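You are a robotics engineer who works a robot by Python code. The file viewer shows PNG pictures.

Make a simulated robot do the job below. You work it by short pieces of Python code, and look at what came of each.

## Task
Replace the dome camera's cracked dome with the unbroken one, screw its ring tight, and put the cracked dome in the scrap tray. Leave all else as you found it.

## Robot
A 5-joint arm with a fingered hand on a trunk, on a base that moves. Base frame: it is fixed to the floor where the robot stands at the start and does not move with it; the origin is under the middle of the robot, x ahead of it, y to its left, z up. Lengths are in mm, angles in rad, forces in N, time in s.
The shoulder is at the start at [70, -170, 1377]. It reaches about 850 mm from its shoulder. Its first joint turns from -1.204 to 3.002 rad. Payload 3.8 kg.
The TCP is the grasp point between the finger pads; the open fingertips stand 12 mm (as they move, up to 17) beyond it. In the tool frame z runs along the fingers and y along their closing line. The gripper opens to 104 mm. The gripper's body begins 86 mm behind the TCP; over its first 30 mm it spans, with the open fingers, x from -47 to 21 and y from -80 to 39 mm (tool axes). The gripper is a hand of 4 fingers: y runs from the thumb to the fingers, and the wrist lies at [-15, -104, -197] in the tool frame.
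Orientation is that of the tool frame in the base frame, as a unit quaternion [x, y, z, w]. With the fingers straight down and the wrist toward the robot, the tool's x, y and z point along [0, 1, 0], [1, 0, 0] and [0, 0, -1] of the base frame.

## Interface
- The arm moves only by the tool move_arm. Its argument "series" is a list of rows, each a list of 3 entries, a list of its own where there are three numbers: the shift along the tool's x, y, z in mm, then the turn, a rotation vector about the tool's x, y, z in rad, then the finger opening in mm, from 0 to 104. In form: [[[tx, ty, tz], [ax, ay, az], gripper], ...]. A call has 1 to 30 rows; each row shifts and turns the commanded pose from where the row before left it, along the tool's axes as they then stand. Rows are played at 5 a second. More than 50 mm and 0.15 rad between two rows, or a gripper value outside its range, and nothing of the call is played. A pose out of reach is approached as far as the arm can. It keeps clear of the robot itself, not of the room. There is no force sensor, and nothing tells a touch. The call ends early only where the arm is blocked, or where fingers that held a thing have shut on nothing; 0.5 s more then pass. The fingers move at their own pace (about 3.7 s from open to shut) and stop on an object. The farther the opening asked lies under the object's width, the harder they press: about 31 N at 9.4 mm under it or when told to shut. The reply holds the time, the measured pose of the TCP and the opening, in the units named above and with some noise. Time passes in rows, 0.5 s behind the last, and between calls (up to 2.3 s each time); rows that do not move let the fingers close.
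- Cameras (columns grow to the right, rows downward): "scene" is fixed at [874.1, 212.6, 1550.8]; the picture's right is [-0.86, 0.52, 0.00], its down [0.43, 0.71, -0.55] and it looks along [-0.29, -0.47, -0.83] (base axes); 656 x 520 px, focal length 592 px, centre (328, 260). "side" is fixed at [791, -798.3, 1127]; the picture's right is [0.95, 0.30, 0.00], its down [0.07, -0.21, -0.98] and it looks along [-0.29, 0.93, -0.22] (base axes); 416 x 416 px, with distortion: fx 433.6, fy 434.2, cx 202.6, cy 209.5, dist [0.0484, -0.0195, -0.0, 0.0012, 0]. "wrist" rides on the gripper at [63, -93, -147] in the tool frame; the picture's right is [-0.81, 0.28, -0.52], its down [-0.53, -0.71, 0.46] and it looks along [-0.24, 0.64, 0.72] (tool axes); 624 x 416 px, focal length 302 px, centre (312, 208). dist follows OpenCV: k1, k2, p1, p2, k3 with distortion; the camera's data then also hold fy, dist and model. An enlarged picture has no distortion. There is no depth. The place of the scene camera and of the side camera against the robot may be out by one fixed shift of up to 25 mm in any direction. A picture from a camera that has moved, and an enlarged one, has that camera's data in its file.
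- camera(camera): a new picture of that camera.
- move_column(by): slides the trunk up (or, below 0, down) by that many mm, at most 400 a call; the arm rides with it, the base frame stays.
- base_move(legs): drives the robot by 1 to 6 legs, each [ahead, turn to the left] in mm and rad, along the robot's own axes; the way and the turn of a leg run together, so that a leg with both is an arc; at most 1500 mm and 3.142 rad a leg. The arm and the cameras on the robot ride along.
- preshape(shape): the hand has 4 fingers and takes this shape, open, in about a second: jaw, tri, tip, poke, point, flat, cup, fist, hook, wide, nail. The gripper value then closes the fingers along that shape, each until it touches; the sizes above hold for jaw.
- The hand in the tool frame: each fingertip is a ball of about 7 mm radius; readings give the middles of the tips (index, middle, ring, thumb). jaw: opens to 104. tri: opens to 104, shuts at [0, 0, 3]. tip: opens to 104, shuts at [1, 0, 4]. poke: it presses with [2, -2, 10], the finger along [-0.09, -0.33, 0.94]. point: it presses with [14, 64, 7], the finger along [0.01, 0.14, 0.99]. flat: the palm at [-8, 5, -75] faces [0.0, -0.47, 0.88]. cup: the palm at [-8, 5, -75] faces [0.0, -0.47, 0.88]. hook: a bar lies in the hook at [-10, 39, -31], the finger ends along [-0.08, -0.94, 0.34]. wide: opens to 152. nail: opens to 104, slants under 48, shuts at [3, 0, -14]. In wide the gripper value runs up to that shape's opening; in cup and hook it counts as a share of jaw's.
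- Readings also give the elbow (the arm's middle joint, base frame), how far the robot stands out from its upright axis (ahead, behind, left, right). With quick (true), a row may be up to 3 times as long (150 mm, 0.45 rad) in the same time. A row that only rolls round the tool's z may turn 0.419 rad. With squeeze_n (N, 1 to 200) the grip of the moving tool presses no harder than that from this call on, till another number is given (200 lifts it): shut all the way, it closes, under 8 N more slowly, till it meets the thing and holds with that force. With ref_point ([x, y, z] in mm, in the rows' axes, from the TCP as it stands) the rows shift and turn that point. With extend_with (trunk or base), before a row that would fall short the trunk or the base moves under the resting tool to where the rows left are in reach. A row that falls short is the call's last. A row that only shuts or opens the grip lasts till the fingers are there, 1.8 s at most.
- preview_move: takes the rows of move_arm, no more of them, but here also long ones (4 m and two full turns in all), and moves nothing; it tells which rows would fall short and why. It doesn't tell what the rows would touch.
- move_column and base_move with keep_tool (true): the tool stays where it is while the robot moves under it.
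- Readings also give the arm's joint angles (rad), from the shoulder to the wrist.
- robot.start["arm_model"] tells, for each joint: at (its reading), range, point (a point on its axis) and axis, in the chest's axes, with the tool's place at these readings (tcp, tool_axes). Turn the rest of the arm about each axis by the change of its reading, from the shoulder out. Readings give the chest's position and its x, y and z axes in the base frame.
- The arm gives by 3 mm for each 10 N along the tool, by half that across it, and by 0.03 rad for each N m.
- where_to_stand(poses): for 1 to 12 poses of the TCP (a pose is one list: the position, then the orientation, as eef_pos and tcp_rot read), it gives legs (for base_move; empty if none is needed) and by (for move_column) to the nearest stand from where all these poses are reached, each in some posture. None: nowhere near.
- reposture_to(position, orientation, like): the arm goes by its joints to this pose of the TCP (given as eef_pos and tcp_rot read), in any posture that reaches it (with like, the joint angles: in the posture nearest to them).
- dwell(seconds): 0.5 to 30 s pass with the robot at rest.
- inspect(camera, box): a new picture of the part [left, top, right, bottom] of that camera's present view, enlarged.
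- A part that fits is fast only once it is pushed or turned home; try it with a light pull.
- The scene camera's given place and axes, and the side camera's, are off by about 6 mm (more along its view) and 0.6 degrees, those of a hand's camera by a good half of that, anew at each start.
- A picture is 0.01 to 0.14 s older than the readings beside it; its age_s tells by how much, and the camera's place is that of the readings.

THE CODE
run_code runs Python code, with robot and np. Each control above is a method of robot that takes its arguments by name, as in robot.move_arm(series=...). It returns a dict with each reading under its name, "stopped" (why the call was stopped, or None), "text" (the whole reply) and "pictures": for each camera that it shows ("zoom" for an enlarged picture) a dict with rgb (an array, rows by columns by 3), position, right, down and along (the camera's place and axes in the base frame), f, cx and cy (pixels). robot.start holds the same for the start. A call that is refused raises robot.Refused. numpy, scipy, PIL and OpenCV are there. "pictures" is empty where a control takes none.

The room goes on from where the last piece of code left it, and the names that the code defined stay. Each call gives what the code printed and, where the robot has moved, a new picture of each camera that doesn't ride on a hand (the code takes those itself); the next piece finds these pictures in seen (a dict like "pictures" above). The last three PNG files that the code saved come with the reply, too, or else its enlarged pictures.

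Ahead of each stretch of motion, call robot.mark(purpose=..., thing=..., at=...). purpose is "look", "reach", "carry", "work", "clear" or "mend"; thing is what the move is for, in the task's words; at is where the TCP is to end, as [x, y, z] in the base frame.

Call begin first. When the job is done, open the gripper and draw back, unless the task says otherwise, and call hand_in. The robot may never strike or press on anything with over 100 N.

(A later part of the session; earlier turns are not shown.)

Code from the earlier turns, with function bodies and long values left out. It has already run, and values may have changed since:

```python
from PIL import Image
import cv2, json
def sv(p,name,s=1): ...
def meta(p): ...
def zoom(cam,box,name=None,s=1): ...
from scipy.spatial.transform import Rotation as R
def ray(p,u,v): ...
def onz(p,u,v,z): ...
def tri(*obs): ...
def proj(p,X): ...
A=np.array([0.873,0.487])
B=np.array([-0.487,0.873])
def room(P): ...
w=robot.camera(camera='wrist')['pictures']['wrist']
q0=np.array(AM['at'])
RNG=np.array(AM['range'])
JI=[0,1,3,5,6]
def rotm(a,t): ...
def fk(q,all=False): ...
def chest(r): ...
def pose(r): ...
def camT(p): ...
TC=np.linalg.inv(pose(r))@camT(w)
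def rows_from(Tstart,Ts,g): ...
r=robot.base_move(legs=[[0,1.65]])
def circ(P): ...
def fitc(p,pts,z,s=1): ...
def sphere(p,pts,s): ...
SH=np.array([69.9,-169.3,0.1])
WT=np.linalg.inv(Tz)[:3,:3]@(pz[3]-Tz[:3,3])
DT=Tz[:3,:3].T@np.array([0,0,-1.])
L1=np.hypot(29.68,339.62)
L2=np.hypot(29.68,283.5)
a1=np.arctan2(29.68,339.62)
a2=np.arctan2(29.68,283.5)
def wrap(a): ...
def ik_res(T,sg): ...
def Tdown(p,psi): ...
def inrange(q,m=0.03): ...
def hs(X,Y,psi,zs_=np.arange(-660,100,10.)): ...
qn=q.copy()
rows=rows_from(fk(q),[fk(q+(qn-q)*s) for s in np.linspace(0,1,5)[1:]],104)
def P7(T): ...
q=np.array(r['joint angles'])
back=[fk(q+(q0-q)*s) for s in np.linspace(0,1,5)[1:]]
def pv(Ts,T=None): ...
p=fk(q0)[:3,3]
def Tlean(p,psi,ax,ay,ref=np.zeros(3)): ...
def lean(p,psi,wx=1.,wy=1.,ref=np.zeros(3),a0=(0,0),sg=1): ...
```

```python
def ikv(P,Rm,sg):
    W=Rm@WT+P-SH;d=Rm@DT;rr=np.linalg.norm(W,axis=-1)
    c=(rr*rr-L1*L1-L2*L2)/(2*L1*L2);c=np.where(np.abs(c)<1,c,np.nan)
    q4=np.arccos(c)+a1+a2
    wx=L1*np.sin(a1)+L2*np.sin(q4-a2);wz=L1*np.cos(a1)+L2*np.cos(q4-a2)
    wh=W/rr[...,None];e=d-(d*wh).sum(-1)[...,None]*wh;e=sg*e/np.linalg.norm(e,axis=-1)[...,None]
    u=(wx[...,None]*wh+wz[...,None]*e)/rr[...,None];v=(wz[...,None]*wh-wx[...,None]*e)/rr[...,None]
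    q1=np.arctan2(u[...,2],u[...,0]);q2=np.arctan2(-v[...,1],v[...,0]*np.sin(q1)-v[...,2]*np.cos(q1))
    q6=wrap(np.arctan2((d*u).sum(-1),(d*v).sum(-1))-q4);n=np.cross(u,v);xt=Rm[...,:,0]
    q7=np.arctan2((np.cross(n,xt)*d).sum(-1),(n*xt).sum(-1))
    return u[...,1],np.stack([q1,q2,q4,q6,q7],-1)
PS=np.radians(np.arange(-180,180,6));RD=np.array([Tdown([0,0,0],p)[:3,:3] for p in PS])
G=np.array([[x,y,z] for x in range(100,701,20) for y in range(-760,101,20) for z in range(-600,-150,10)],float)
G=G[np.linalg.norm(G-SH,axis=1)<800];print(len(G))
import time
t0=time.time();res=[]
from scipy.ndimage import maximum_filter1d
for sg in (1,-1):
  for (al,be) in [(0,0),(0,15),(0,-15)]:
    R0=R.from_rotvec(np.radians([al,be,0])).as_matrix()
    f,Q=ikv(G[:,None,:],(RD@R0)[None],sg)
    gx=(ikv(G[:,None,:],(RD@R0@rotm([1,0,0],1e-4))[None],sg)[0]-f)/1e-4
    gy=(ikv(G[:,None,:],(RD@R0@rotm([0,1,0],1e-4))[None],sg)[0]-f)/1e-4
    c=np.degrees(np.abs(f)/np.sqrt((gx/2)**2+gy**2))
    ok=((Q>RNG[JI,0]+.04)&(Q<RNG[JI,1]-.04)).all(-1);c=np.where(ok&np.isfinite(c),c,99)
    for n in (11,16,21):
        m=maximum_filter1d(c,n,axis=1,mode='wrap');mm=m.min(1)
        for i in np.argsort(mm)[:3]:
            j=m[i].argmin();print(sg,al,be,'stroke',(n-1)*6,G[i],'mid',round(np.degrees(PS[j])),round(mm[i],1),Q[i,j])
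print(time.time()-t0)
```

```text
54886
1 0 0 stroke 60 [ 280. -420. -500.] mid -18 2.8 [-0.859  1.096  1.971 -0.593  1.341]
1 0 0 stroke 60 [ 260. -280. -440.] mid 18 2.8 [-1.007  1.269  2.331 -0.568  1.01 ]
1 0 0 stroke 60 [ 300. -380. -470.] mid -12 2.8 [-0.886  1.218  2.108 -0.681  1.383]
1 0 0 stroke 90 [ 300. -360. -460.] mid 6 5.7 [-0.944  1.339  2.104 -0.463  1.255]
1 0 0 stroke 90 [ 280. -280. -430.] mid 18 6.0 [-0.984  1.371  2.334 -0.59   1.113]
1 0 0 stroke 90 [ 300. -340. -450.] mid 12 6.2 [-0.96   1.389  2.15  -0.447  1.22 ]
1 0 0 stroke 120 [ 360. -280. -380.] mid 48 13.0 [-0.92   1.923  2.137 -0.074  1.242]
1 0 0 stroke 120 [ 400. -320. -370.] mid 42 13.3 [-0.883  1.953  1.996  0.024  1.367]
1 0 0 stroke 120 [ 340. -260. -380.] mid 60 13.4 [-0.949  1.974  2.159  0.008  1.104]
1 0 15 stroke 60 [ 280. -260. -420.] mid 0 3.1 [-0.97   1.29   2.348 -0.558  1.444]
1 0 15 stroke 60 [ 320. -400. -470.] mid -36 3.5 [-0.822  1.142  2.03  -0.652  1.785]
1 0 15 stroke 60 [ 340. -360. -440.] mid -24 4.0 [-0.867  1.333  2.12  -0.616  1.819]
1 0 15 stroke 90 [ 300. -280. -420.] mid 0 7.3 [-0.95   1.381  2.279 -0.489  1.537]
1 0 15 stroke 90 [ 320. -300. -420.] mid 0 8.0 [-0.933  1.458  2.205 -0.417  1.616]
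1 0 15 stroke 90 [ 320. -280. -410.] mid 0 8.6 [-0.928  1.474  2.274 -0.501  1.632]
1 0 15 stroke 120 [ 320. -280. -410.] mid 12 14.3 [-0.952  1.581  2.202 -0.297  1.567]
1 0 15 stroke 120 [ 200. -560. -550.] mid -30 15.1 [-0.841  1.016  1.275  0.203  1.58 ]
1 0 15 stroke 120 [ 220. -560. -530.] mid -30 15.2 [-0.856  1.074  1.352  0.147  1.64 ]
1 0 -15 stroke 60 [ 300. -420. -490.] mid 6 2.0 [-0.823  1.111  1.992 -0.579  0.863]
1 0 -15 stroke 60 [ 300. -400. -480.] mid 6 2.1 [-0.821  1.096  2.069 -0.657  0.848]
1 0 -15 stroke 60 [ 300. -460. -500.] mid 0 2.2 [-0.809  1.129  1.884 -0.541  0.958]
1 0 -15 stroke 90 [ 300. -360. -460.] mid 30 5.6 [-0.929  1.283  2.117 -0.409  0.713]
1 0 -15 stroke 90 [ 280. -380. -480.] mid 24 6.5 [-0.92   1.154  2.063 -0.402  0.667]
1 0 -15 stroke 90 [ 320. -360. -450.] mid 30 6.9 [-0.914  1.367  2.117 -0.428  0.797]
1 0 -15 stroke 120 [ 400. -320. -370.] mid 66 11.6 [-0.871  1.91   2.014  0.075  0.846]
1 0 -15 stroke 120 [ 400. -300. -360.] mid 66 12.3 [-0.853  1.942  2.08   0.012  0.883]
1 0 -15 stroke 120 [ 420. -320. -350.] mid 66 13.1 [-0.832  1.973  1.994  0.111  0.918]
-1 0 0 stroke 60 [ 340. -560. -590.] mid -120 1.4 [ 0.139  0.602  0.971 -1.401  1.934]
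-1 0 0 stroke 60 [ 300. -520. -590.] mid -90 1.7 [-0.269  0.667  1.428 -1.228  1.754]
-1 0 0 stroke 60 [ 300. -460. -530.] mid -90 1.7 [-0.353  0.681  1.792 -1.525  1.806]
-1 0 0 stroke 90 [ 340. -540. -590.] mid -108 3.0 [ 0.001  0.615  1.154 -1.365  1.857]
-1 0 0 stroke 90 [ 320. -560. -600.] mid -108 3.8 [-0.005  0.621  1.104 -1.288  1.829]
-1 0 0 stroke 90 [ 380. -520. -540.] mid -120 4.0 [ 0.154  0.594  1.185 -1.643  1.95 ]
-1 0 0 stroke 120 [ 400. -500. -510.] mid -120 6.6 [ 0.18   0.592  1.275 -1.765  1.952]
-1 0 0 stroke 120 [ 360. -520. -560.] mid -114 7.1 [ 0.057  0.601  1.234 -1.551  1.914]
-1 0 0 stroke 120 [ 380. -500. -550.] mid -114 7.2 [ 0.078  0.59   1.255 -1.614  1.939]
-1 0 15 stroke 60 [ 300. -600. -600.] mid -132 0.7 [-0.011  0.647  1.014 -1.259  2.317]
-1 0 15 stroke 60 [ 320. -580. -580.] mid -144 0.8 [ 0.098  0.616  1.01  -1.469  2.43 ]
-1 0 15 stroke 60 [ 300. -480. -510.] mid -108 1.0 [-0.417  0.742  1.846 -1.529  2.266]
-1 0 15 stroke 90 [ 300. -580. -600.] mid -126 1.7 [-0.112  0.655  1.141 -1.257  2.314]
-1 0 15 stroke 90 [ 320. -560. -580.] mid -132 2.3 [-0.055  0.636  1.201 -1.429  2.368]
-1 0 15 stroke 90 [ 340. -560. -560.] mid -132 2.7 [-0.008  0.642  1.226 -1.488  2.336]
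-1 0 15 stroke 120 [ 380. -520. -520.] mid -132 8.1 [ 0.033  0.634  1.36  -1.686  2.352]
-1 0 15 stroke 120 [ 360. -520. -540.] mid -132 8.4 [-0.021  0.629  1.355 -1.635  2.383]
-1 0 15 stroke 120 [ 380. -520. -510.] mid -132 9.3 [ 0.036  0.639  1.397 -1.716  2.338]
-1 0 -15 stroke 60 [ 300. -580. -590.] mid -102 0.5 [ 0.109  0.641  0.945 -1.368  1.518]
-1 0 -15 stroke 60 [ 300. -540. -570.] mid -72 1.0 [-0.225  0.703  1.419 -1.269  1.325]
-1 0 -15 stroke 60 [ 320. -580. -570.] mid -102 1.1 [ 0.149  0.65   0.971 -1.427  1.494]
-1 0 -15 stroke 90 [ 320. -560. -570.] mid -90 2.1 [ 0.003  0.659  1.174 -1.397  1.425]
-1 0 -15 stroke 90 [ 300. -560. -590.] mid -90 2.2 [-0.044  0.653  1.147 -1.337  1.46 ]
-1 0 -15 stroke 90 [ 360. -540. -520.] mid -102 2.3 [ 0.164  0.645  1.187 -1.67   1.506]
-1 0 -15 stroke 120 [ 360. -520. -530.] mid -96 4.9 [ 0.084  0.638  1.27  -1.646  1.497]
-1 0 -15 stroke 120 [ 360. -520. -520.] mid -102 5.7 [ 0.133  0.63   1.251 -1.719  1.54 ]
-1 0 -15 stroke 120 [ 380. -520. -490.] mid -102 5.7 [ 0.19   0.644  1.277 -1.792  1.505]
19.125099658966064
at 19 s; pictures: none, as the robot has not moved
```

```python
from scipy.optimize import minimize
def leanv(P,psis,a0,sg,wx=4.,ref=np.array([-2.,0,8])):
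    RDs=np.array([Tdown([0,0,0],p)[:3,:3] for p in psis]);n=len(psis)
    a0=np.array(a0,float);a=np.zeros((n,2))+a0;Wi=np.array([1/wx**2,1.])
    def F(a):
        Rm=RDs@R.from_rotvec(np.c_[a,np.zeros(n)]).as_matrix();return ikv(P-Rm@ref,Rm,sg)
    for it in range(10):
        f,Q=F(a)
        if not np.isfinite(f).all(): return None,None
        g=np.stack([(F(a+d)[0]-f)/1e-5 for d in np.eye(2)*1e-5],-1)
        if not np.isfinite(g).all(): return None,None
        an=a0+Wi*g*(((g*(a-a0)).sum(1)-f)/(g*Wi*g).sum(1))[:,None]
        dd=np.abs(an-a).max();a=an
        if dd<1e-6: break
    f,Q=F(a)
    if not np.isfinite(f).all() or np.abs(f).max()>1e-4: return None,None
    return a,Q
def cost(x,S,sg,bmax):
    P=x[:3]*100;mid=x[3];a0=[np.clip(x[4],-.02,.02),np.clip(x[5],-bmax,bmax)]
    a,Q=leanv(P,mid+np.radians(np.linspace(-S/2,S/2,13)),a0,sg)
    if a is None: return 99
    pen=np.maximum(0,RNG[JI,0]+.06-Q).sum()+np.maximum(0,Q-RNG[JI,1]+.06).sum()+np.maximum(0,0.55-Q[:,2]).sum()
    return np.degrees(np.hypot(4*np.ptp(a[:,0]),np.ptp(a[:,1])))+200*pen
for S in (90,105,120,140):
  for bmax in (0.0,0.15):
    best=None
    for x0 in ([3.4,-5.4,-5.9,-1.9,0,0],[3.8,-5.0,-5.2,-2,0,-.1],[3.6,-5.2,-5.3,-1.8,0.01,-.14]):
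        o=minimize(cost,x0,args=(S,-1,bmax),method='Nelder-Mead',options=dict(maxfev=700,initial_simplex=np.array(x0)+np.vstack([np.zeros(6),np.diag([.1,.1,.1,.05,.01,.04])])))
        if best is None or o.fun<best.fun: best=o
    x=best.x;a,Q=leanv(x[:3]*100,x[3]+np.radians(np.linspace(-S/2,S/2,13)),[np.clip(x[4],-.02,.02),np.clip(x[5],-bmax,bmax)],-1)
    print(S,bmax,round(best.fun,2),x[:3]*100,np.degrees(x[3]))
    if a is not None: print(np.degrees(a).T.round(1));print(Q[[0,6,-1]])
P=onz(w,283/1.5,499/1.5,0);print('leg',P,room(P));P=onz(w,421/1.5,345/1.5,800);print('corner',P,room(P))
```

```text
90 0.0 10.45 [ 314.904 -556.07  -604.413] -102.22637365984788
[[-2.3 -1.9 -1.4 -0.9 -0.5 -0.3 -0.2 -0.4 -0.7 -1.1 -1.6 -2.  -2.3]
 [-2.2  1.1  0.3 -0.2 -0.3 -0.1  0.2  0.4  0.5  0.1 -1.  -2.8 -5.2]]
[[ 0.401  0.569  0.551 -1.49   2.185]
 [-0.071  0.636  1.187 -1.255  1.786]
 [-0.29   0.716  1.313 -0.799  1.261]]
90 0.15 2.93 [ 296.719 -568.248 -472.532] -85.5903829403339
[[ -0.2  -0.5  -0.6  -0.6  -0.6  -0.5  -0.4  -0.3  -0.3  -0.3  -0.3  -0.4  -0.5]
 [-33.5 -33.1 -32.4 -31.8 -31.4 -31.2 -31.2 -31.4 -31.8 -32.4 -32.9 -33.3 -33.5]]
[[ 0.538  0.715  0.616 -1.921  1.457]
 [ 0.029  0.762  1.409 -1.803  1.137]
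 [-0.414  0.939  1.77  -1.328  0.923]]
105 0.0 15.98 [ 350.661 -534.527 -585.853] -100.74434355803187
[[ -0.9  -0.2   0.5   1.1   1.5   1.6   1.4   0.8   0.2  -0.3  -0.6  -0.8  -0.9]
 [ -0.8   0.9  -0.2  -0.5  -0.2   0.5   0.9   0.8  -0.3  -2.6  -5.5  -8.5 -11.5]]
[[ 0.482  0.542  0.55  -1.578  2.279]
 [-0.015  0.615  1.246 -1.329  1.742]
 [-0.2    0.678  1.373 -0.919  1.002]]
105 0.15 15.51 [ 358.752 -534.063 -566.385] -94.08906840429228
[[ -0.5  -0.3   0.4   0.9   1.    0.9   0.6   0.3   0.   -0.2  -0.3  -0.4  -0.4]
 [ -7.2  -2.6  -2.8  -2.5  -2.2  -2.2  -2.9  -4.3  -6.4  -8.7 -11.2 -13.8 -16.4]]
[[ 0.522  0.56   0.55  -1.627  2.094]
 [-0.003  0.632  1.298 -1.377  1.601]
 [-0.196  0.694  1.436 -0.971  0.865]]
120 0.0 21.36 [ 370.65  -525.007 -544.324] -103.76633855903381
[[ -2.8  -1.7  -0.8   0.1   0.7   0.8   0.4  -0.4  -1.2  -1.8  -2.2  -2.3  -2.4]
 [  1.6   1.5  -0.5  -1.   -0.3   0.8   1.6   1.4  -0.3  -3.4  -7.  -10.6 -14.2]]
[[ 0.555  0.543  0.589 -1.761  2.431]
 [ 0.016  0.631  1.368 -1.501  1.772]
 [-0.21   0.716  1.525 -1.031  0.939]]
120 0.15 22.82 [ 363.281 -521.519 -556.741] -108.71338164466074
[[ -2.5  -1.9  -1.2  -0.2   0.6   1.1   1.1   0.6  -0.3  -1.3  -2.   -2.4  -2.5]
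 [  7.2   4.7   1.7  -0.1  -0.3   0.7   2.    2.9   2.8   1.1  -2.3  -6.3 -10.2]]
[[ 0.5    0.524  0.643 -1.757  2.586]
 [ 0.025  0.611  1.327 -1.51   1.843]
 [-0.228  0.707  1.506 -1.007  1.053]]
140 0.0 31.83 [ 372.191 -488.908 -562.656] -111.57511654191238
[[ -0.1   0.1   0.3   0.8   2.    3.3   3.9   3.6   2.6   1.4   0.6   0.2   0.1]
 [ 15.3  11.1   6.4   1.6  -1.9  -2.    0.2   1.9   2.6   0.8  -3.2  -7.8 -12.2]]
[[ 0.491  0.459  0.688 -1.807  2.908]
 [ 0.071  0.554  1.32  -1.581  1.854]
 [-0.202  0.645  1.537 -1.029  0.888]]
140 0.15 99.0 [ 340. -540. -590.] -108.8619810748564
leg [570.157 342.293   0.   ] [664.  21.]
corner [528.331 367.882 800.   ] [640.  64.]
at 19 s; pictures: none, as the robot has not moved
```

```python
REF=np.array([-2.,0,8])
def hz(X,Y,psi,a0=(0,0),sg=-1,zr=np.arange(-750,-300,2.)):
    Rm=Tdown([0,0,0],psi)[:3,:3]@R.from_rotvec([*a0,0]).as_matrix()
    P=np.c_[np.full(len(zr),X),np.full(len(zr),Y),zr]-Rm@REF
    f,Q=ikv(P,Rm[None],sg);o=[]
    for i in np.where(f[:-1]*f[1:]<0)[0]:
        if abs(f[i]-f[i+1])<.3 and ((Q[i]>RNG[JI,0]+.04)&(Q[i]<RNG[JI,1]-.04)).all(): o.append((zr[i]+2*f[i]/(f[i]-f[i+1]),Q[i]))
    return o
pss=range(-170,-29,10)
print('        ',''.join(f'{p:5d}' for p in pss))
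for be in (0,-8):
 for X in (300,330,360):
  for Y in (-500,-530,-560,-590):
    print(X,Y,''.join((f'{o[0][0]:5.0f}' if o else '    .') for o in [hz(X,Y,np.radians(p),(0,np.radians(be))) for p in pss]),be)
for P in ([330,-540,-590],[330,-540,-580],[320,-560,-590],[320,-560,-580],[340,-540,-570]):
  for be in (0,-8):
    a,Q=leanv(np.array(P,float),np.radians(np.arange(-140,-44,10)),[0,np.radians(be)],-1,wx=2)
    print(P,be,None if a is None else np.degrees(a).T.round(1), None if a is None else Q[0])
```

```text
-170 -160 -150 -140 -130 -120 -110 -100  -90  -80  -70  -60  -50  -40  -30
300 -500     .    . -661 -639 -613 -593 -579 -573 -571 -573 -580 -594    .    .    . 0
300 -530     .    . -652 -644 -629 -614 -604 -599 -598 -602 -611 -632    .    .    . 0
300 -560     .    . -635 -640 -635 -627 -622 -619 -621 -627 -641    .    .    .    . 0
300 -590     .    . -612 -626 -631 -632 -633 -635 -640 -650 -671    .    .    .    . 0
330 -500     . -636 -629 -605 -580 -563 -554 -553 -556 -565 -578 -601    .    .    . 0
330 -530     . -615 -622 -611 -596 -585 -579 -579 -584 -593 -609 -637    .    .    . 0
330 -560     .    . -606 -608 -603 -599 -597 -600 -606 -618 -638 -676    .    .    . 0
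330 -590     .    . -583 -595 -600 -604 -608 -614 -624 -639 -664    .    .    .    . 0
360 -500     . -603 -589 -561 -538 -525 -522 -527 -537 -551 -571 -601    .    .    . 0
360 -530     . -584 -582 -569 -556 -549 -549 -554 -565 -580 -602 -637    .    .    . 0
360 -560     . -558 -567 -567 -564 -563 -567 -575 -587 -604 -630 -672    .    .    . 0
360 -590     . -526 -544 -554 -562 -569 -578 -589 -604 -624 -653    .    .    .    . 0
300 -500     .    .    . -651 -630 -603 -582 -568 -561 -560 -562 -568 -580    .    . -8
300 -530     .    .    . -641 -633 -617 -603 -592 -587 -586 -590 -598 -615    .    . -8
300 -560     .    .    . -623 -627 -622 -615 -610 -608 -609 -615 -627 -653    .    . -8
300 -590     .    .    .    . -612 -618 -619 -620 -622 -627 -637 -655    .    .    . -8
330 -500     .    . -625 -618 -593 -568 -550 -541 -539 -543 -551 -564 -584    .    . -8
330 -530     .    . -604 -608 -598 -583 -571 -566 -566 -570 -579 -594 -619    .    . -8
330 -560     .    .    . -591 -593 -588 -584 -583 -586 -593 -604 -622 -655    .    . -8
330 -590     .    .    . -567 -579 -584 -589 -593 -600 -610 -625 -648 -693    .    . -8
360 -500     .    . -590 -574 -545 -521 -508 -505 -510 -521 -536 -556 -583 -629    . -8
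360 -530     .    . -569 -566 -552 -539 -532 -532 -538 -549 -564 -586 -617    .    . -8
360 -560     .    . -541 -549 -548 -545 -546 -550 -559 -572 -589 -613 -651    .    . -8
360 -590     . -481 -506 -523 -533 -542 -550 -560 -573 -589 -609 -637    .    .    . -8
[330, -540, -590] 0 None None
[330, -540, -590] -8 [[ -1.1  -0.5   0.3   0.9   1.1   1.    0.7   0.1  -0.6  -1.3]
 [ -9.2  -8.3  -7.8  -7.4  -7.1  -7.   -7.2  -7.9  -8.9 -10.5]] [ 0.431  0.563  0.585 -1.561  2.005]
[330, -540, -580] 0 None None
[330, -540, -580] -8 [[ -1.9  -1.2  -0.4   0.2   0.5   0.4   0.1  -0.4  -1.   -1.7]
 [-10.   -8.7  -8.2  -7.8  -7.6  -7.6  -7.9  -8.6  -9.7 -11.1]] [ 0.421  0.57   0.632 -1.615  1.996]
[320, -560, -590] 0 None None
[320, -560, -590] -8 [[ -0.9  -1.2  -0.7  -0.4  -0.2  -0.2  -0.5  -0.9  -1.5  -2.1]
 [ -9.9  -9.2  -8.6  -8.3  -8.2  -8.3  -8.6  -9.3 -10.3 -11.7]] [ 0.481  0.592  0.458 -1.482  1.959]
[320, -560, -580] 0 None None
[320, -560, -580] -8 [[ -1.5  -1.9  -1.4  -1.   -0.8  -0.8  -1.1  -1.4  -1.9  -2.4]
 [-11.3  -9.9  -9.2  -8.9  -8.8  -9.   -9.4 -10.1 -11.1 -12.3]] [ 0.482  0.599  0.485 -1.533  1.939]
[340, -540, -570] 0 [[-2.  -1.2 -0.7 -0.5 -0.6 -1.1 -1.8 -2.7 -3.6 -4.5]
 [ 1.   0.4  0.1 -0.  -0.2 -0.5 -1.2 -2.2 -3.6 -5.4]] [ 0.245  0.576  0.961 -1.665  2.173]
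[340, -540, -570] -8 [[ -1.6  -0.9  -0.1   0.3   0.5   0.3  -0.1  -0.7  -1.3  -2. ]
 [ -9.5  -8.5  -8.1  -7.7  -7.6  -7.7  -8.1  -9.  -10.3 -11.9]] [ 0.431  0.574  0.66  -1.643  1.994]
at 19 s; pictures: none, as the robot has not moved
```

```python
C=np.array([833.,-36.])
hd=-0.1195;dv=np.array([np.cos(hd),np.sin(hd)]);D=np.hypot(330,548)
al=C@dv;lat=dv[0]*C[1]-dv[1]*C[0];t=al-np.sqrt(D*D-lat*lat);pos=dv*t
hn=np.arctan2(*(C-pos)[::-1])+np.arctan2(548,330);print(t,pos,room(pos),hn,hn-hd)
e=fk(np.array(r['joint angles']))[:3,3]
robot.mark(purpose='reach',thing="dome camera's ring",at=list(np.r_[pos,1413]+rotm([0,0,1],hn)@e))
r=robot.base_move(legs=[[float(t),0],[0,float(hn-hd)]]);print(r['text'])
if not r['stopped']:
    Cc=np.linalg.inv(chest(r))@np.r_[C,829,1];print(Cc)
    for z in range(-610,-555,5):
        a,Q=leanv(np.r_[Cc[:2],z],np.radians(np.arange(-140,-44,10)),[0,np.radians(-8)],-1,wx=2)
        print(z,None if a is None else np.degrees(a).T.round(1))
w6=robot.camera(camera='wrist')['pictures']['wrist']; sv(w6,'b.png',1.5)
```

```text
194.82642742767598 [193.437 -23.226] [ 158. -114.] 1.0087984947571869 1.1282984947571868
time: 23.7
eef_pos: [725.5, 233.5, 1157.2]
tcp_rot: [0.274, 0.944, 0.179, 0.049]
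grip_width: 103.4
shape: jaw
fingertips: [[6.1, 58.5, 3.3], [-11.5, 59.6, 4.0], [-28.7, 58.7, 0.0], [-0.3, -60.2, 1.8]]
joint angles: [-0.552, 2.023, 0.0, 2.302, 0.0, -0.728, 2.026]
elbow: [689.9, -130.9, 1489.0]
trunk travel left (down, up): [-827.0, 113.0]
robot x, y, heading: [197.8, -23.2, 1.013]
stands out: [568.0, 272.0, 309.0, 555.0]
chest position: [197.9, -23.3, 1375.2]
chest axes: [[0.5339, 0.8456, 0.0], [-0.8456, 0.5339, 0.0005], [0.0004, -0.0003, 1.0]]
[ 328.315 -544.07  -545.935    1.   ]
-610 [[ 0.6  0.9  1.5  2.   2.2  2.   1.6  0.9  0.1 -0.8]
 [-7.2 -7.3 -7.1 -6.7 -6.3 -6.1 -6.2 -6.8 -7.9 -9.5]]
-605 [[ 0.1  0.5  1.2  1.7  1.8  1.7  1.3  0.6 -0.1 -0.9]
 [-7.8 -7.6 -7.3 -6.9 -6.5 -6.4 -6.5 -7.1 -8.2 -9.8]]
-600 [[ -0.3   0.1   0.8   1.3   1.5   1.4   1.    0.4  -0.3  -1.1]
 [ -8.4  -7.9  -7.5  -7.1  -6.8  -6.6  -6.8  -7.5  -8.5 -10.1]]
-595 [[ -0.7  -0.3   0.4   1.    1.2   1.1   0.7   0.1  -0.5  -1.3]
 [ -8.9  -8.2  -7.7  -7.3  -7.   -6.9  -7.2  -7.8  -8.9 -10.4]]
-590 [[ -1.1  -0.6   0.1   0.6   0.9   0.8   0.4  -0.1  -0.8  -1.5]
 [ -9.4  -8.4  -7.9  -7.6  -7.3  -7.2  -7.5  -8.2  -9.2 -10.7]]
-585 [[ -1.5  -1.   -0.2   0.3   0.5   0.5   0.1  -0.4  -1.   -1.7]
 [ -9.8  -8.7  -8.1  -7.8  -7.5  -7.5  -7.8  -8.5  -9.6 -11.1]]
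-580 [[ -1.9  -1.4  -0.6  -0.    0.2   0.2  -0.1  -0.6  -1.2  -1.8]
 [-10.2  -8.9  -8.4  -8.   -7.8  -7.8  -8.2  -8.9 -10.  -11.4]]
-575 [[ -2.2  -1.7  -0.9  -0.3  -0.1  -0.1  -0.4  -0.9  -1.4  -2. ]
 [-10.6  -9.1  -8.6  -8.3  -8.1  -8.1  -8.5  -9.3 -10.3 -11.7]]
-570 [[ -2.6  -2.1  -1.2  -0.7  -0.4  -0.4  -0.7  -1.1  -1.6  -2.2]
 [-10.9  -9.3  -8.8  -8.5  -8.4  -8.5  -8.9  -9.7 -10.7 -12.1]]
-565 [[ -3.   -2.4  -1.5  -1.   -0.7  -0.7  -1.   -1.4  -1.9  -2.4]
 [-11.2  -9.5  -9.   -8.8  -8.7  -8.8  -9.3 -10.1 -11.1 -12.4]]
-560 [[ -3.3  -2.7  -1.9  -1.3  -1.   -1.   -1.2  -1.6  -2.1  -2.6]
 [-11.5  -9.7  -9.2  -9.   -9.   -9.2  -9.7 -10.5 -11.5 -12.8]]
at 24 s; pictures: scene, side, b.png
```

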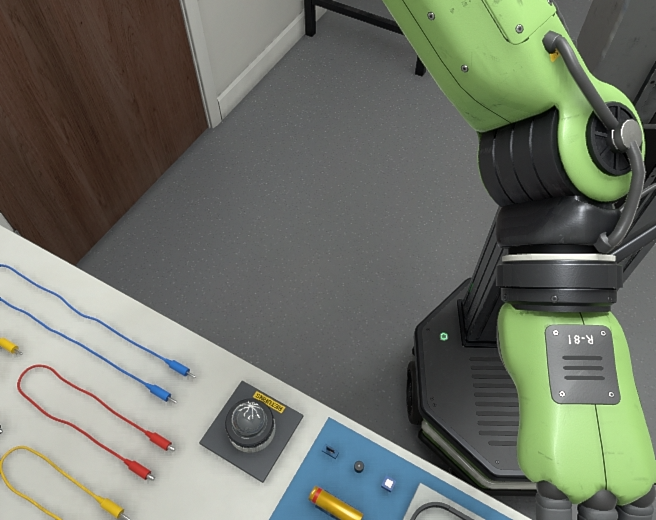

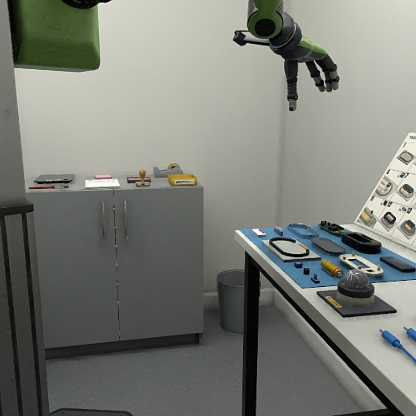

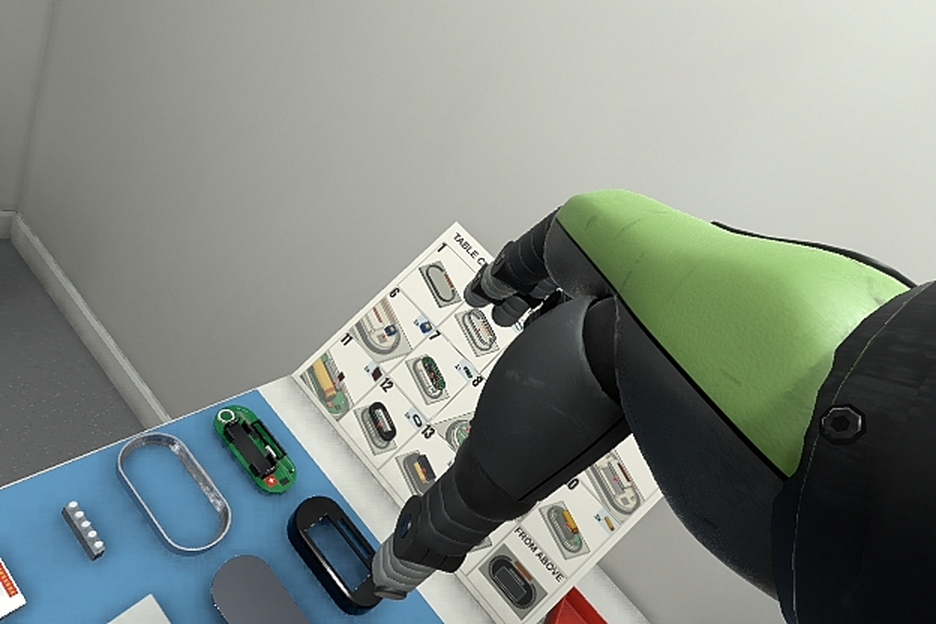

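```python
robot.mark(purpose='reach',thing="dome camera's ring",at=[833,-36,915])
r=robot.move_column(by=42);print(r['text'])
r=robot.preshape(shape='tri');print(r['text'])
def q7(Q): return np.array([Q[0],Q[1],0,Q[2],0,Q[3],Q[4]])
CH=chest(r);Cc=np.linalg.inv(CH)@np.r_[C,829,1]
a,Q=leanv(Cc[:3]+[0,0,85],np.radians([-135]),[0,np.radians(-8)],-1,wx=1);print(np.degrees(a),Q)
q=np.array(r['joint angles']);qn=q7(Q[0])
Ts=[fk(q+(qn-q)*s) for s in np.linspace(0,1,29)[1:]]
for T in Ts[::3]: P=(CH@T)[:3,3];print(P,room(P),(CH@T)[:3,2])
rows=rows_from(fk(q),Ts,90);print(max(np.linalg.norm(x[0]) for x in rows),max(np.linalg.norm(x[1]) for x in rows))
print(robot.preview_move(series=rows)['text'])
```

```text
time: 24.9
eef_pos: [725.6, 233.9, 1198.0]
tcp_rot: [0.274, 0.943, 0.179, 0.05]
grip_width: 103.4
shape: jaw
fingertips: [[6.1, 58.5, 3.3], [-11.5, 59.6, 4.0], [-28.7, 58.7, 0.0], [-0.3, -60.2, 1.8]]
joint angles: [-0.552, 2.021, 0.0, 2.302, 0.0, -0.73, 2.025]
elbow: [691.8, -131.8, 1527.9]
trunk travel left (down, up): [-869.0, 71.0]
robot x, y, heading: [197.8, -23.2, 1.013]
stands out: [568.0, 272.0, 309.0, 556.0]
chest position: [197.6, -23.8, 1416.9]
chest axes: [[0.5342, 0.8454, -0.0003], [-0.8454, 0.5342, 0.0007], [0.0007, -0.0001, 1.0]]
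time: 25.8
eef_pos: [723.6, 234.9, 1198.9]
tcp_rot: [0.273, 0.944, 0.18, 0.049]
grip_width: 101.9
shape: tri
fingertips: [[8.4, 57.7, 2.7], [-8.9, 59.1, 3.6], [-25.1, -7.8, -51.1], [-0.3, -60.2, 1.8]]
joint angles: [-0.55, 2.023, 0.0, 2.304, 0.0, -0.731, 2.026]
elbow: [690.4, -130.9, 1526.3]
trunk travel left (down, up): [-869.0, 71.0]
robot x, y, heading: [197.8, -23.2, 1.013]
stands out: [568.0, 272.0, 309.0, 555.0]
chest position: [196.9, -23.6, 1416.6]
chest axes: [[0.5341, 0.8454, 0.0001], [-0.8454, 0.5341, 0.0002], [0.0001, -0.0001, 1.0]]
[[-6.806 -8.74 ]] [[ 0.261  0.645  1.104 -1.93   1.948]]
[ 757.352  232.789 1211.547] [ 775. -166.] [ 0.254  0.341 -0.905]
[ 848.422  207.381 1242.662] [ 842. -232.] [ 0.425  0.373 -0.825]
[ 924.166  157.894 1258.633] [ 884. -312.] [ 0.56   0.331 -0.759]
[ 979.336   94.577 1252.924] [ 901. -394.] [ 0.642  0.236 -0.729]
[1010.771   29.368 1223.539] [ 897. -467.] [ 0.659  0.118 -0.742]
[1017.43   -26.319 1173.175] [ 875. -518.] [ 0.608  0.004 -0.794]
[1000.21   -63.546 1108.482] [ 842. -543.] [ 0.492 -0.084 -0.867]
[ 961.619  -77.193 1038.612] [ 802. -536.] [ 0.321 -0.136 -0.937]
[905.387 -66.454 973.419] [ 758. -499.] [ 0.11  -0.153 -0.982]
[836.054 -34.479 921.695] [ 713. -437.] [-0.122 -0.149 -0.981]
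34.80556648143976 0.11127762083456376
every row is in reach
fingertips at the last pose, as now bent (base frame): [[856.0, -90.0, 924.0], [840.0, -94.0, 926.0], [816.0, -25.0, 974.0], [822.0, 22.0, 912.0]]
at 26 s; pictures: scene, side
```

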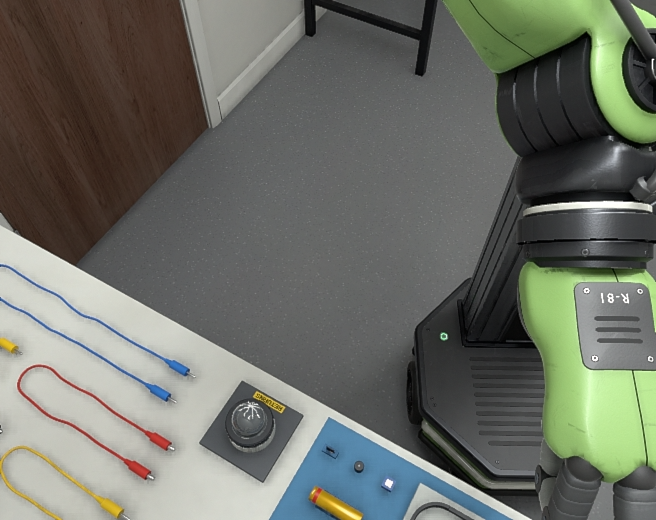

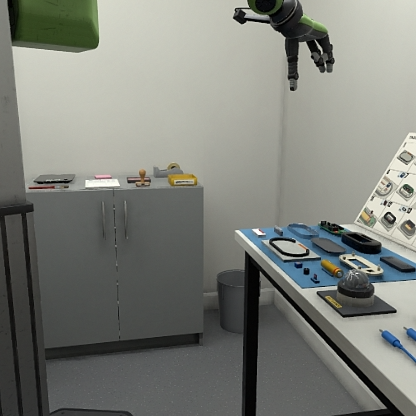

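```python
def unroom(a,b,z): return np.r_[np.linalg.solve(np.array([A,B]),[a,b]),z]
def camp(T):
    M=T@TC;return dict(position=M[:3,3],right=M[:3,0],down=M[:3,1],along=M[:3,2],f=302.3,cx=312.,cy=208.)
for i in range(9,28,2):
    print(i+1,proj(camp(CH@Ts[i]),[np.r_[C,835],unroom(930,-436,810),unroom(1065,-435,810)]).round(0).tolist())
```

```text
10 [[278.0, 1349.0], [178.0, 638.0], [161.0, 494.0]]
12 [[314.0, 1269.0], [153.0, 649.0], [119.0, 505.0]]
14 [[337.0, 1125.0], [129.0, 646.0], [74.0, 511.0]]
16 [[344.0, 963.0], [105.0, 629.0], [24.0, 510.0]]
18 [[339.0, 814.0], [78.0, 598.0], [-35.0, 502.0]]
20 [[325.0, 685.0], [45.0, 556.0], [-109.0, 482.0]]
22 [[306.0, 576.0], [4.0, 503.0], [-213.0, 449.0]]
24 [[284.0, 480.0], [-50.0, 436.0], [-373.0, 390.0]]
26 [[263.0, 391.0], [-124.0, 346.0], [-669.0, 272.0]]
28 [[243.0, 303.0], [-232.0, 209.0], [-1451.0, -61.0]]
at 26 s; pictures: none, as the robot has not moved
```

```python
def brief(r):
    skip=('shape','elbow','stands out','chest axes','robot x')
    print('\n'.join(l for l in r['text'].split('\n') if not l.startswith(skip)),'| stopped',r['stopped'])
r=robot.move_arm(series=rows);brief(r)
w7=robot.camera(camera='wrist')['pictures']['wrist']; sv(w7,'b.png',1.5)
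```

```text
time: 31.9
eef_pos: [834.9, -37.0, 918.5]
tcp_rot: [0.989, 0.11, -0.072, 0.067]
grip_width: 89.1
fingertips: [[8.3, 51.8, 3.8], [-9.1, 51.7, 4.8], [-24.6, -6.6, -55.0], [0.8, -53.3, 3.0]]
joint angles: [0.26, 0.642, 0.0, 1.091, 0.0, -1.918, 1.948]
joints allow a turn about the tool's z of: [0.524, -0.175]
trunk travel left (down, up): [-869.0, 71.0]
chest position: [196.9, -23.6, 1417.6] | stopped None
at 32 s; pictures: scene, side, b.png
```

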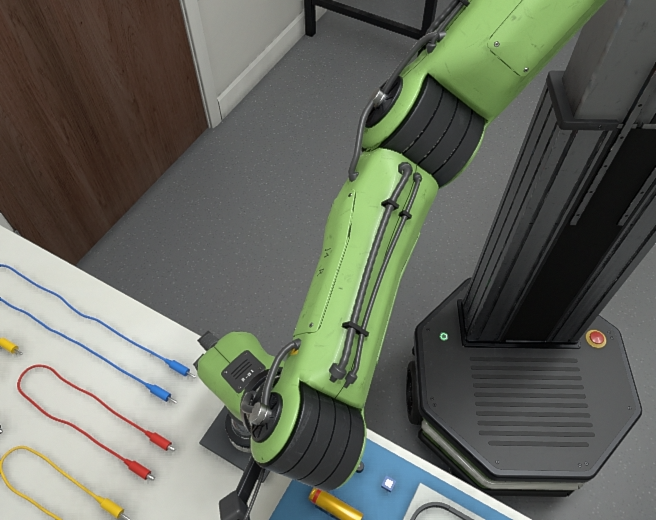

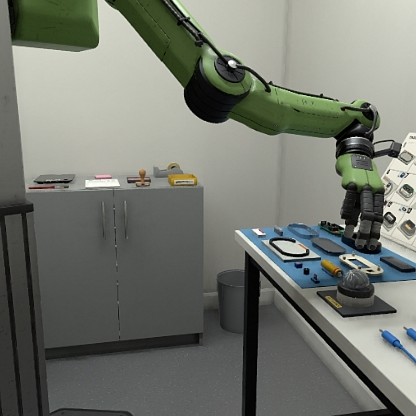

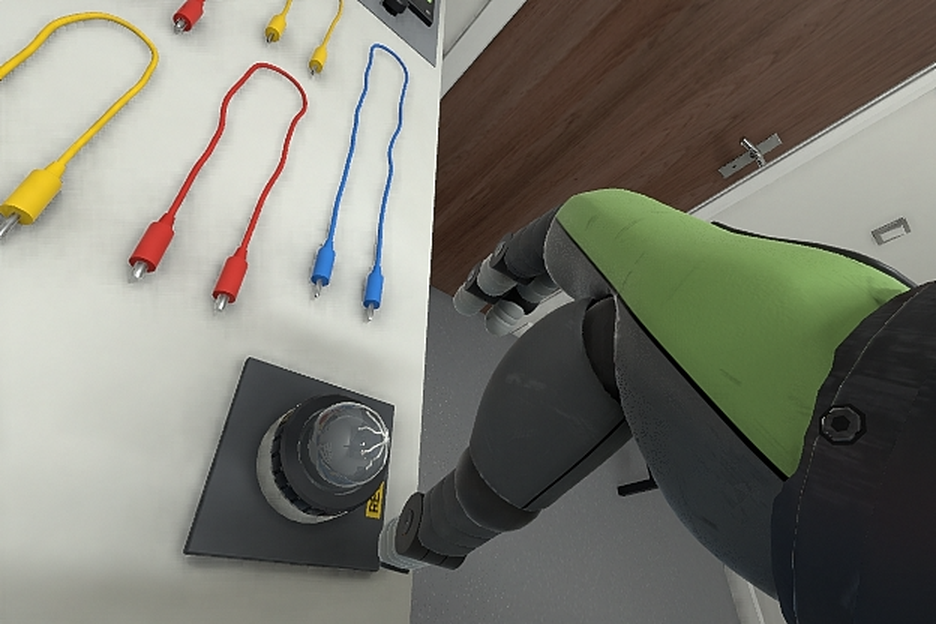

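```python
r7=r
z7=zoom('wrist',[110,230,320,390],'a.png',1.5)
s7=zoom('side',[320,215,410,320],'b.png',2.5)
def tips(r):
    T=pose(r);return np.array(r['fingertips'])@T[:3,:3].T+T[:3,3]
def ringpts(c,z,rad,n=60): 
    t=np.linspace(0,2*np.pi,n);return np.c_[c[0]+rad*np.cos(t),c[1]+rad*np.sin(t),np.full(n,z)]
def over(p,name,s,curves=(),balls=(),rad=7):
    im=cv2.resize(np.array(p['rgb']).astype(np.uint8),None,fx=s,fy=s,interpolation=cv2.INTER_CUBIC)
    for cv in curves: cv2.polylines(im,[(proj(p,cv)*s*8).astype(np.int32)],False,(255,0,0),1,cv2.LINE_AA,3)
    for b in balls:
        uv=proj(p,b)*s;cv2.circle(im,(int(uv[0]),int(uv[1])),int(rad*s*p['f']/((b-p['position'])@p['along'])),(255,0,255),1,cv2.LINE_AA)
    Image.fromarray(im).save(name)
cs=[ringpts(C,835,28.3),ringpts(C,822,30),ringpts(C,805,30)]
over(z7,'a.png',1.5,cs,tips(r));over(s7,'b.png',2.5,cs,tips(r));over(w7,'c.png',2,cs,tips(r))
print(tips(r))
```

```text
[[854.199 -85.919 919.514]
 [837.251 -89.589 921.256]
 [816.674 -27.574 975.532]
 [823.177  14.253 909.212]]
at 32 s; pictures: a.png, b.png, c.png
```

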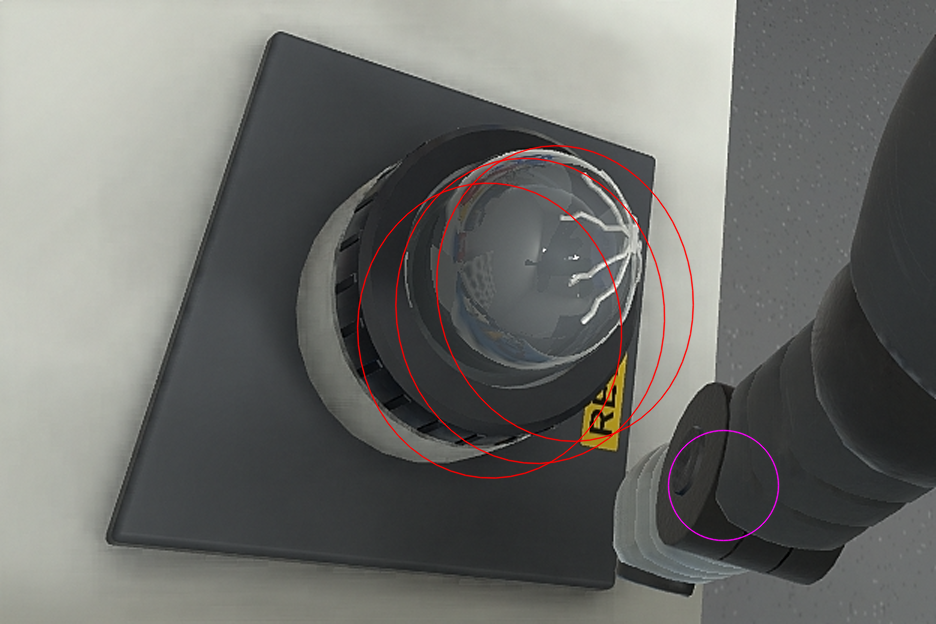

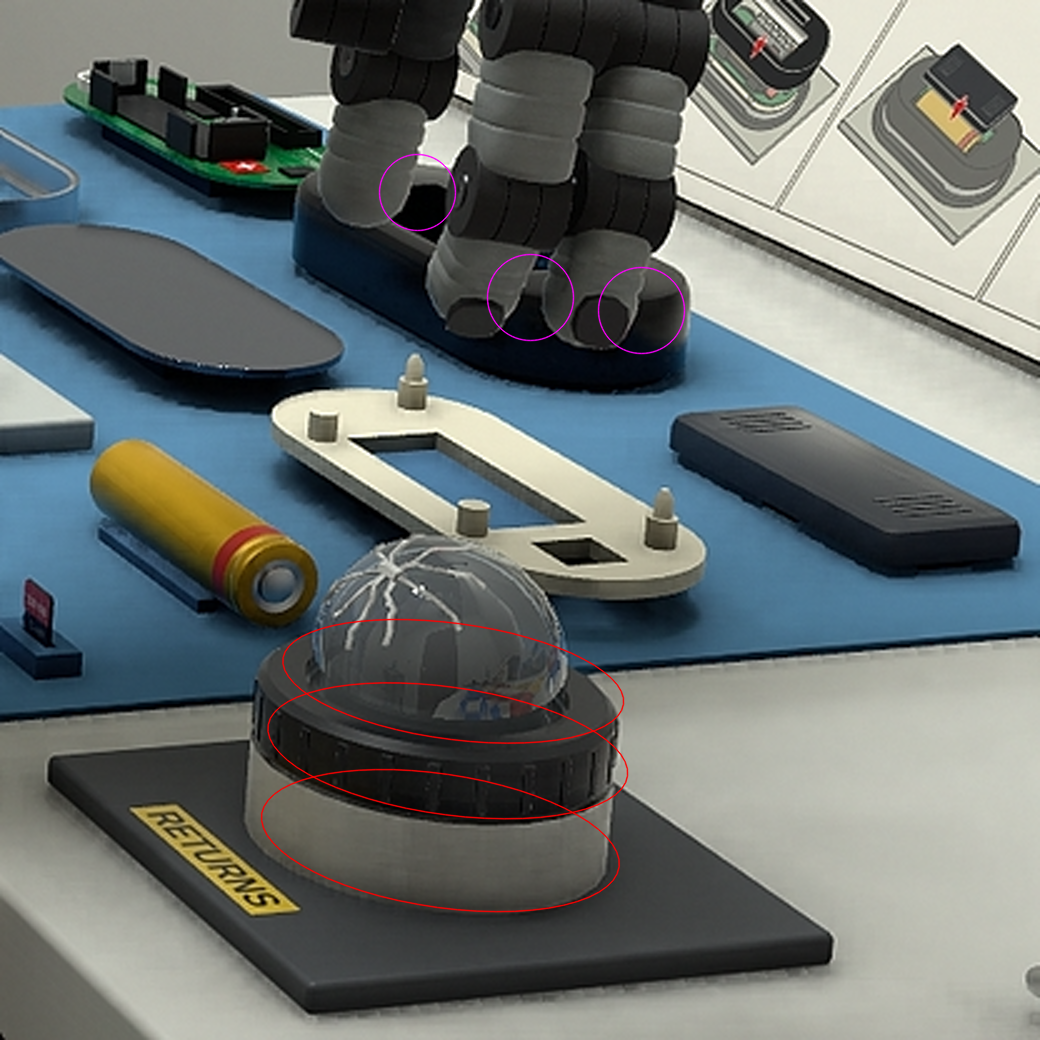

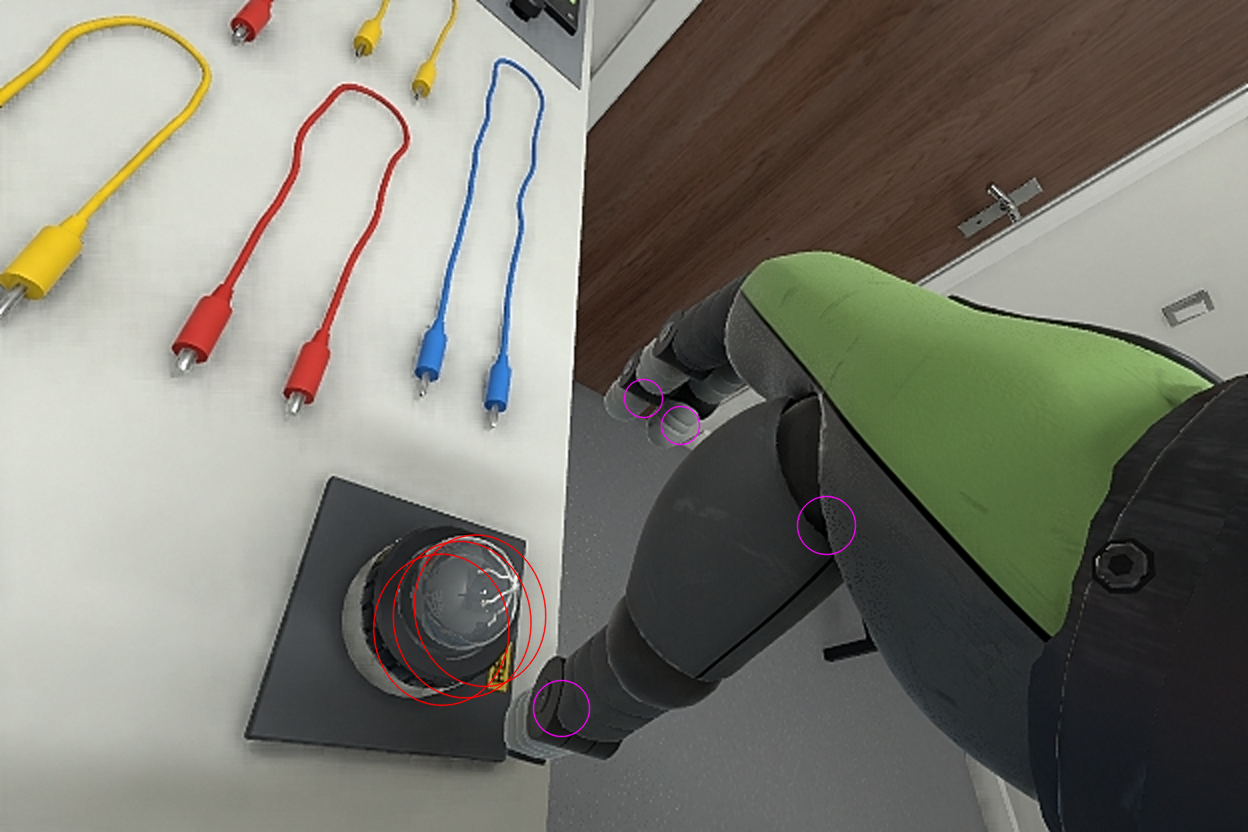

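```python
f7=zoom('wrist',[280,175,370,235],'a.png',1.5)
t7=zoom('wrist',[230,325,326,389],'b.png',1.5)
sf=zoom('side',[340,218,384,258],'c.png',2.5)
```

```text
at 32 s; pictures: a.png, b.png, c.png
```

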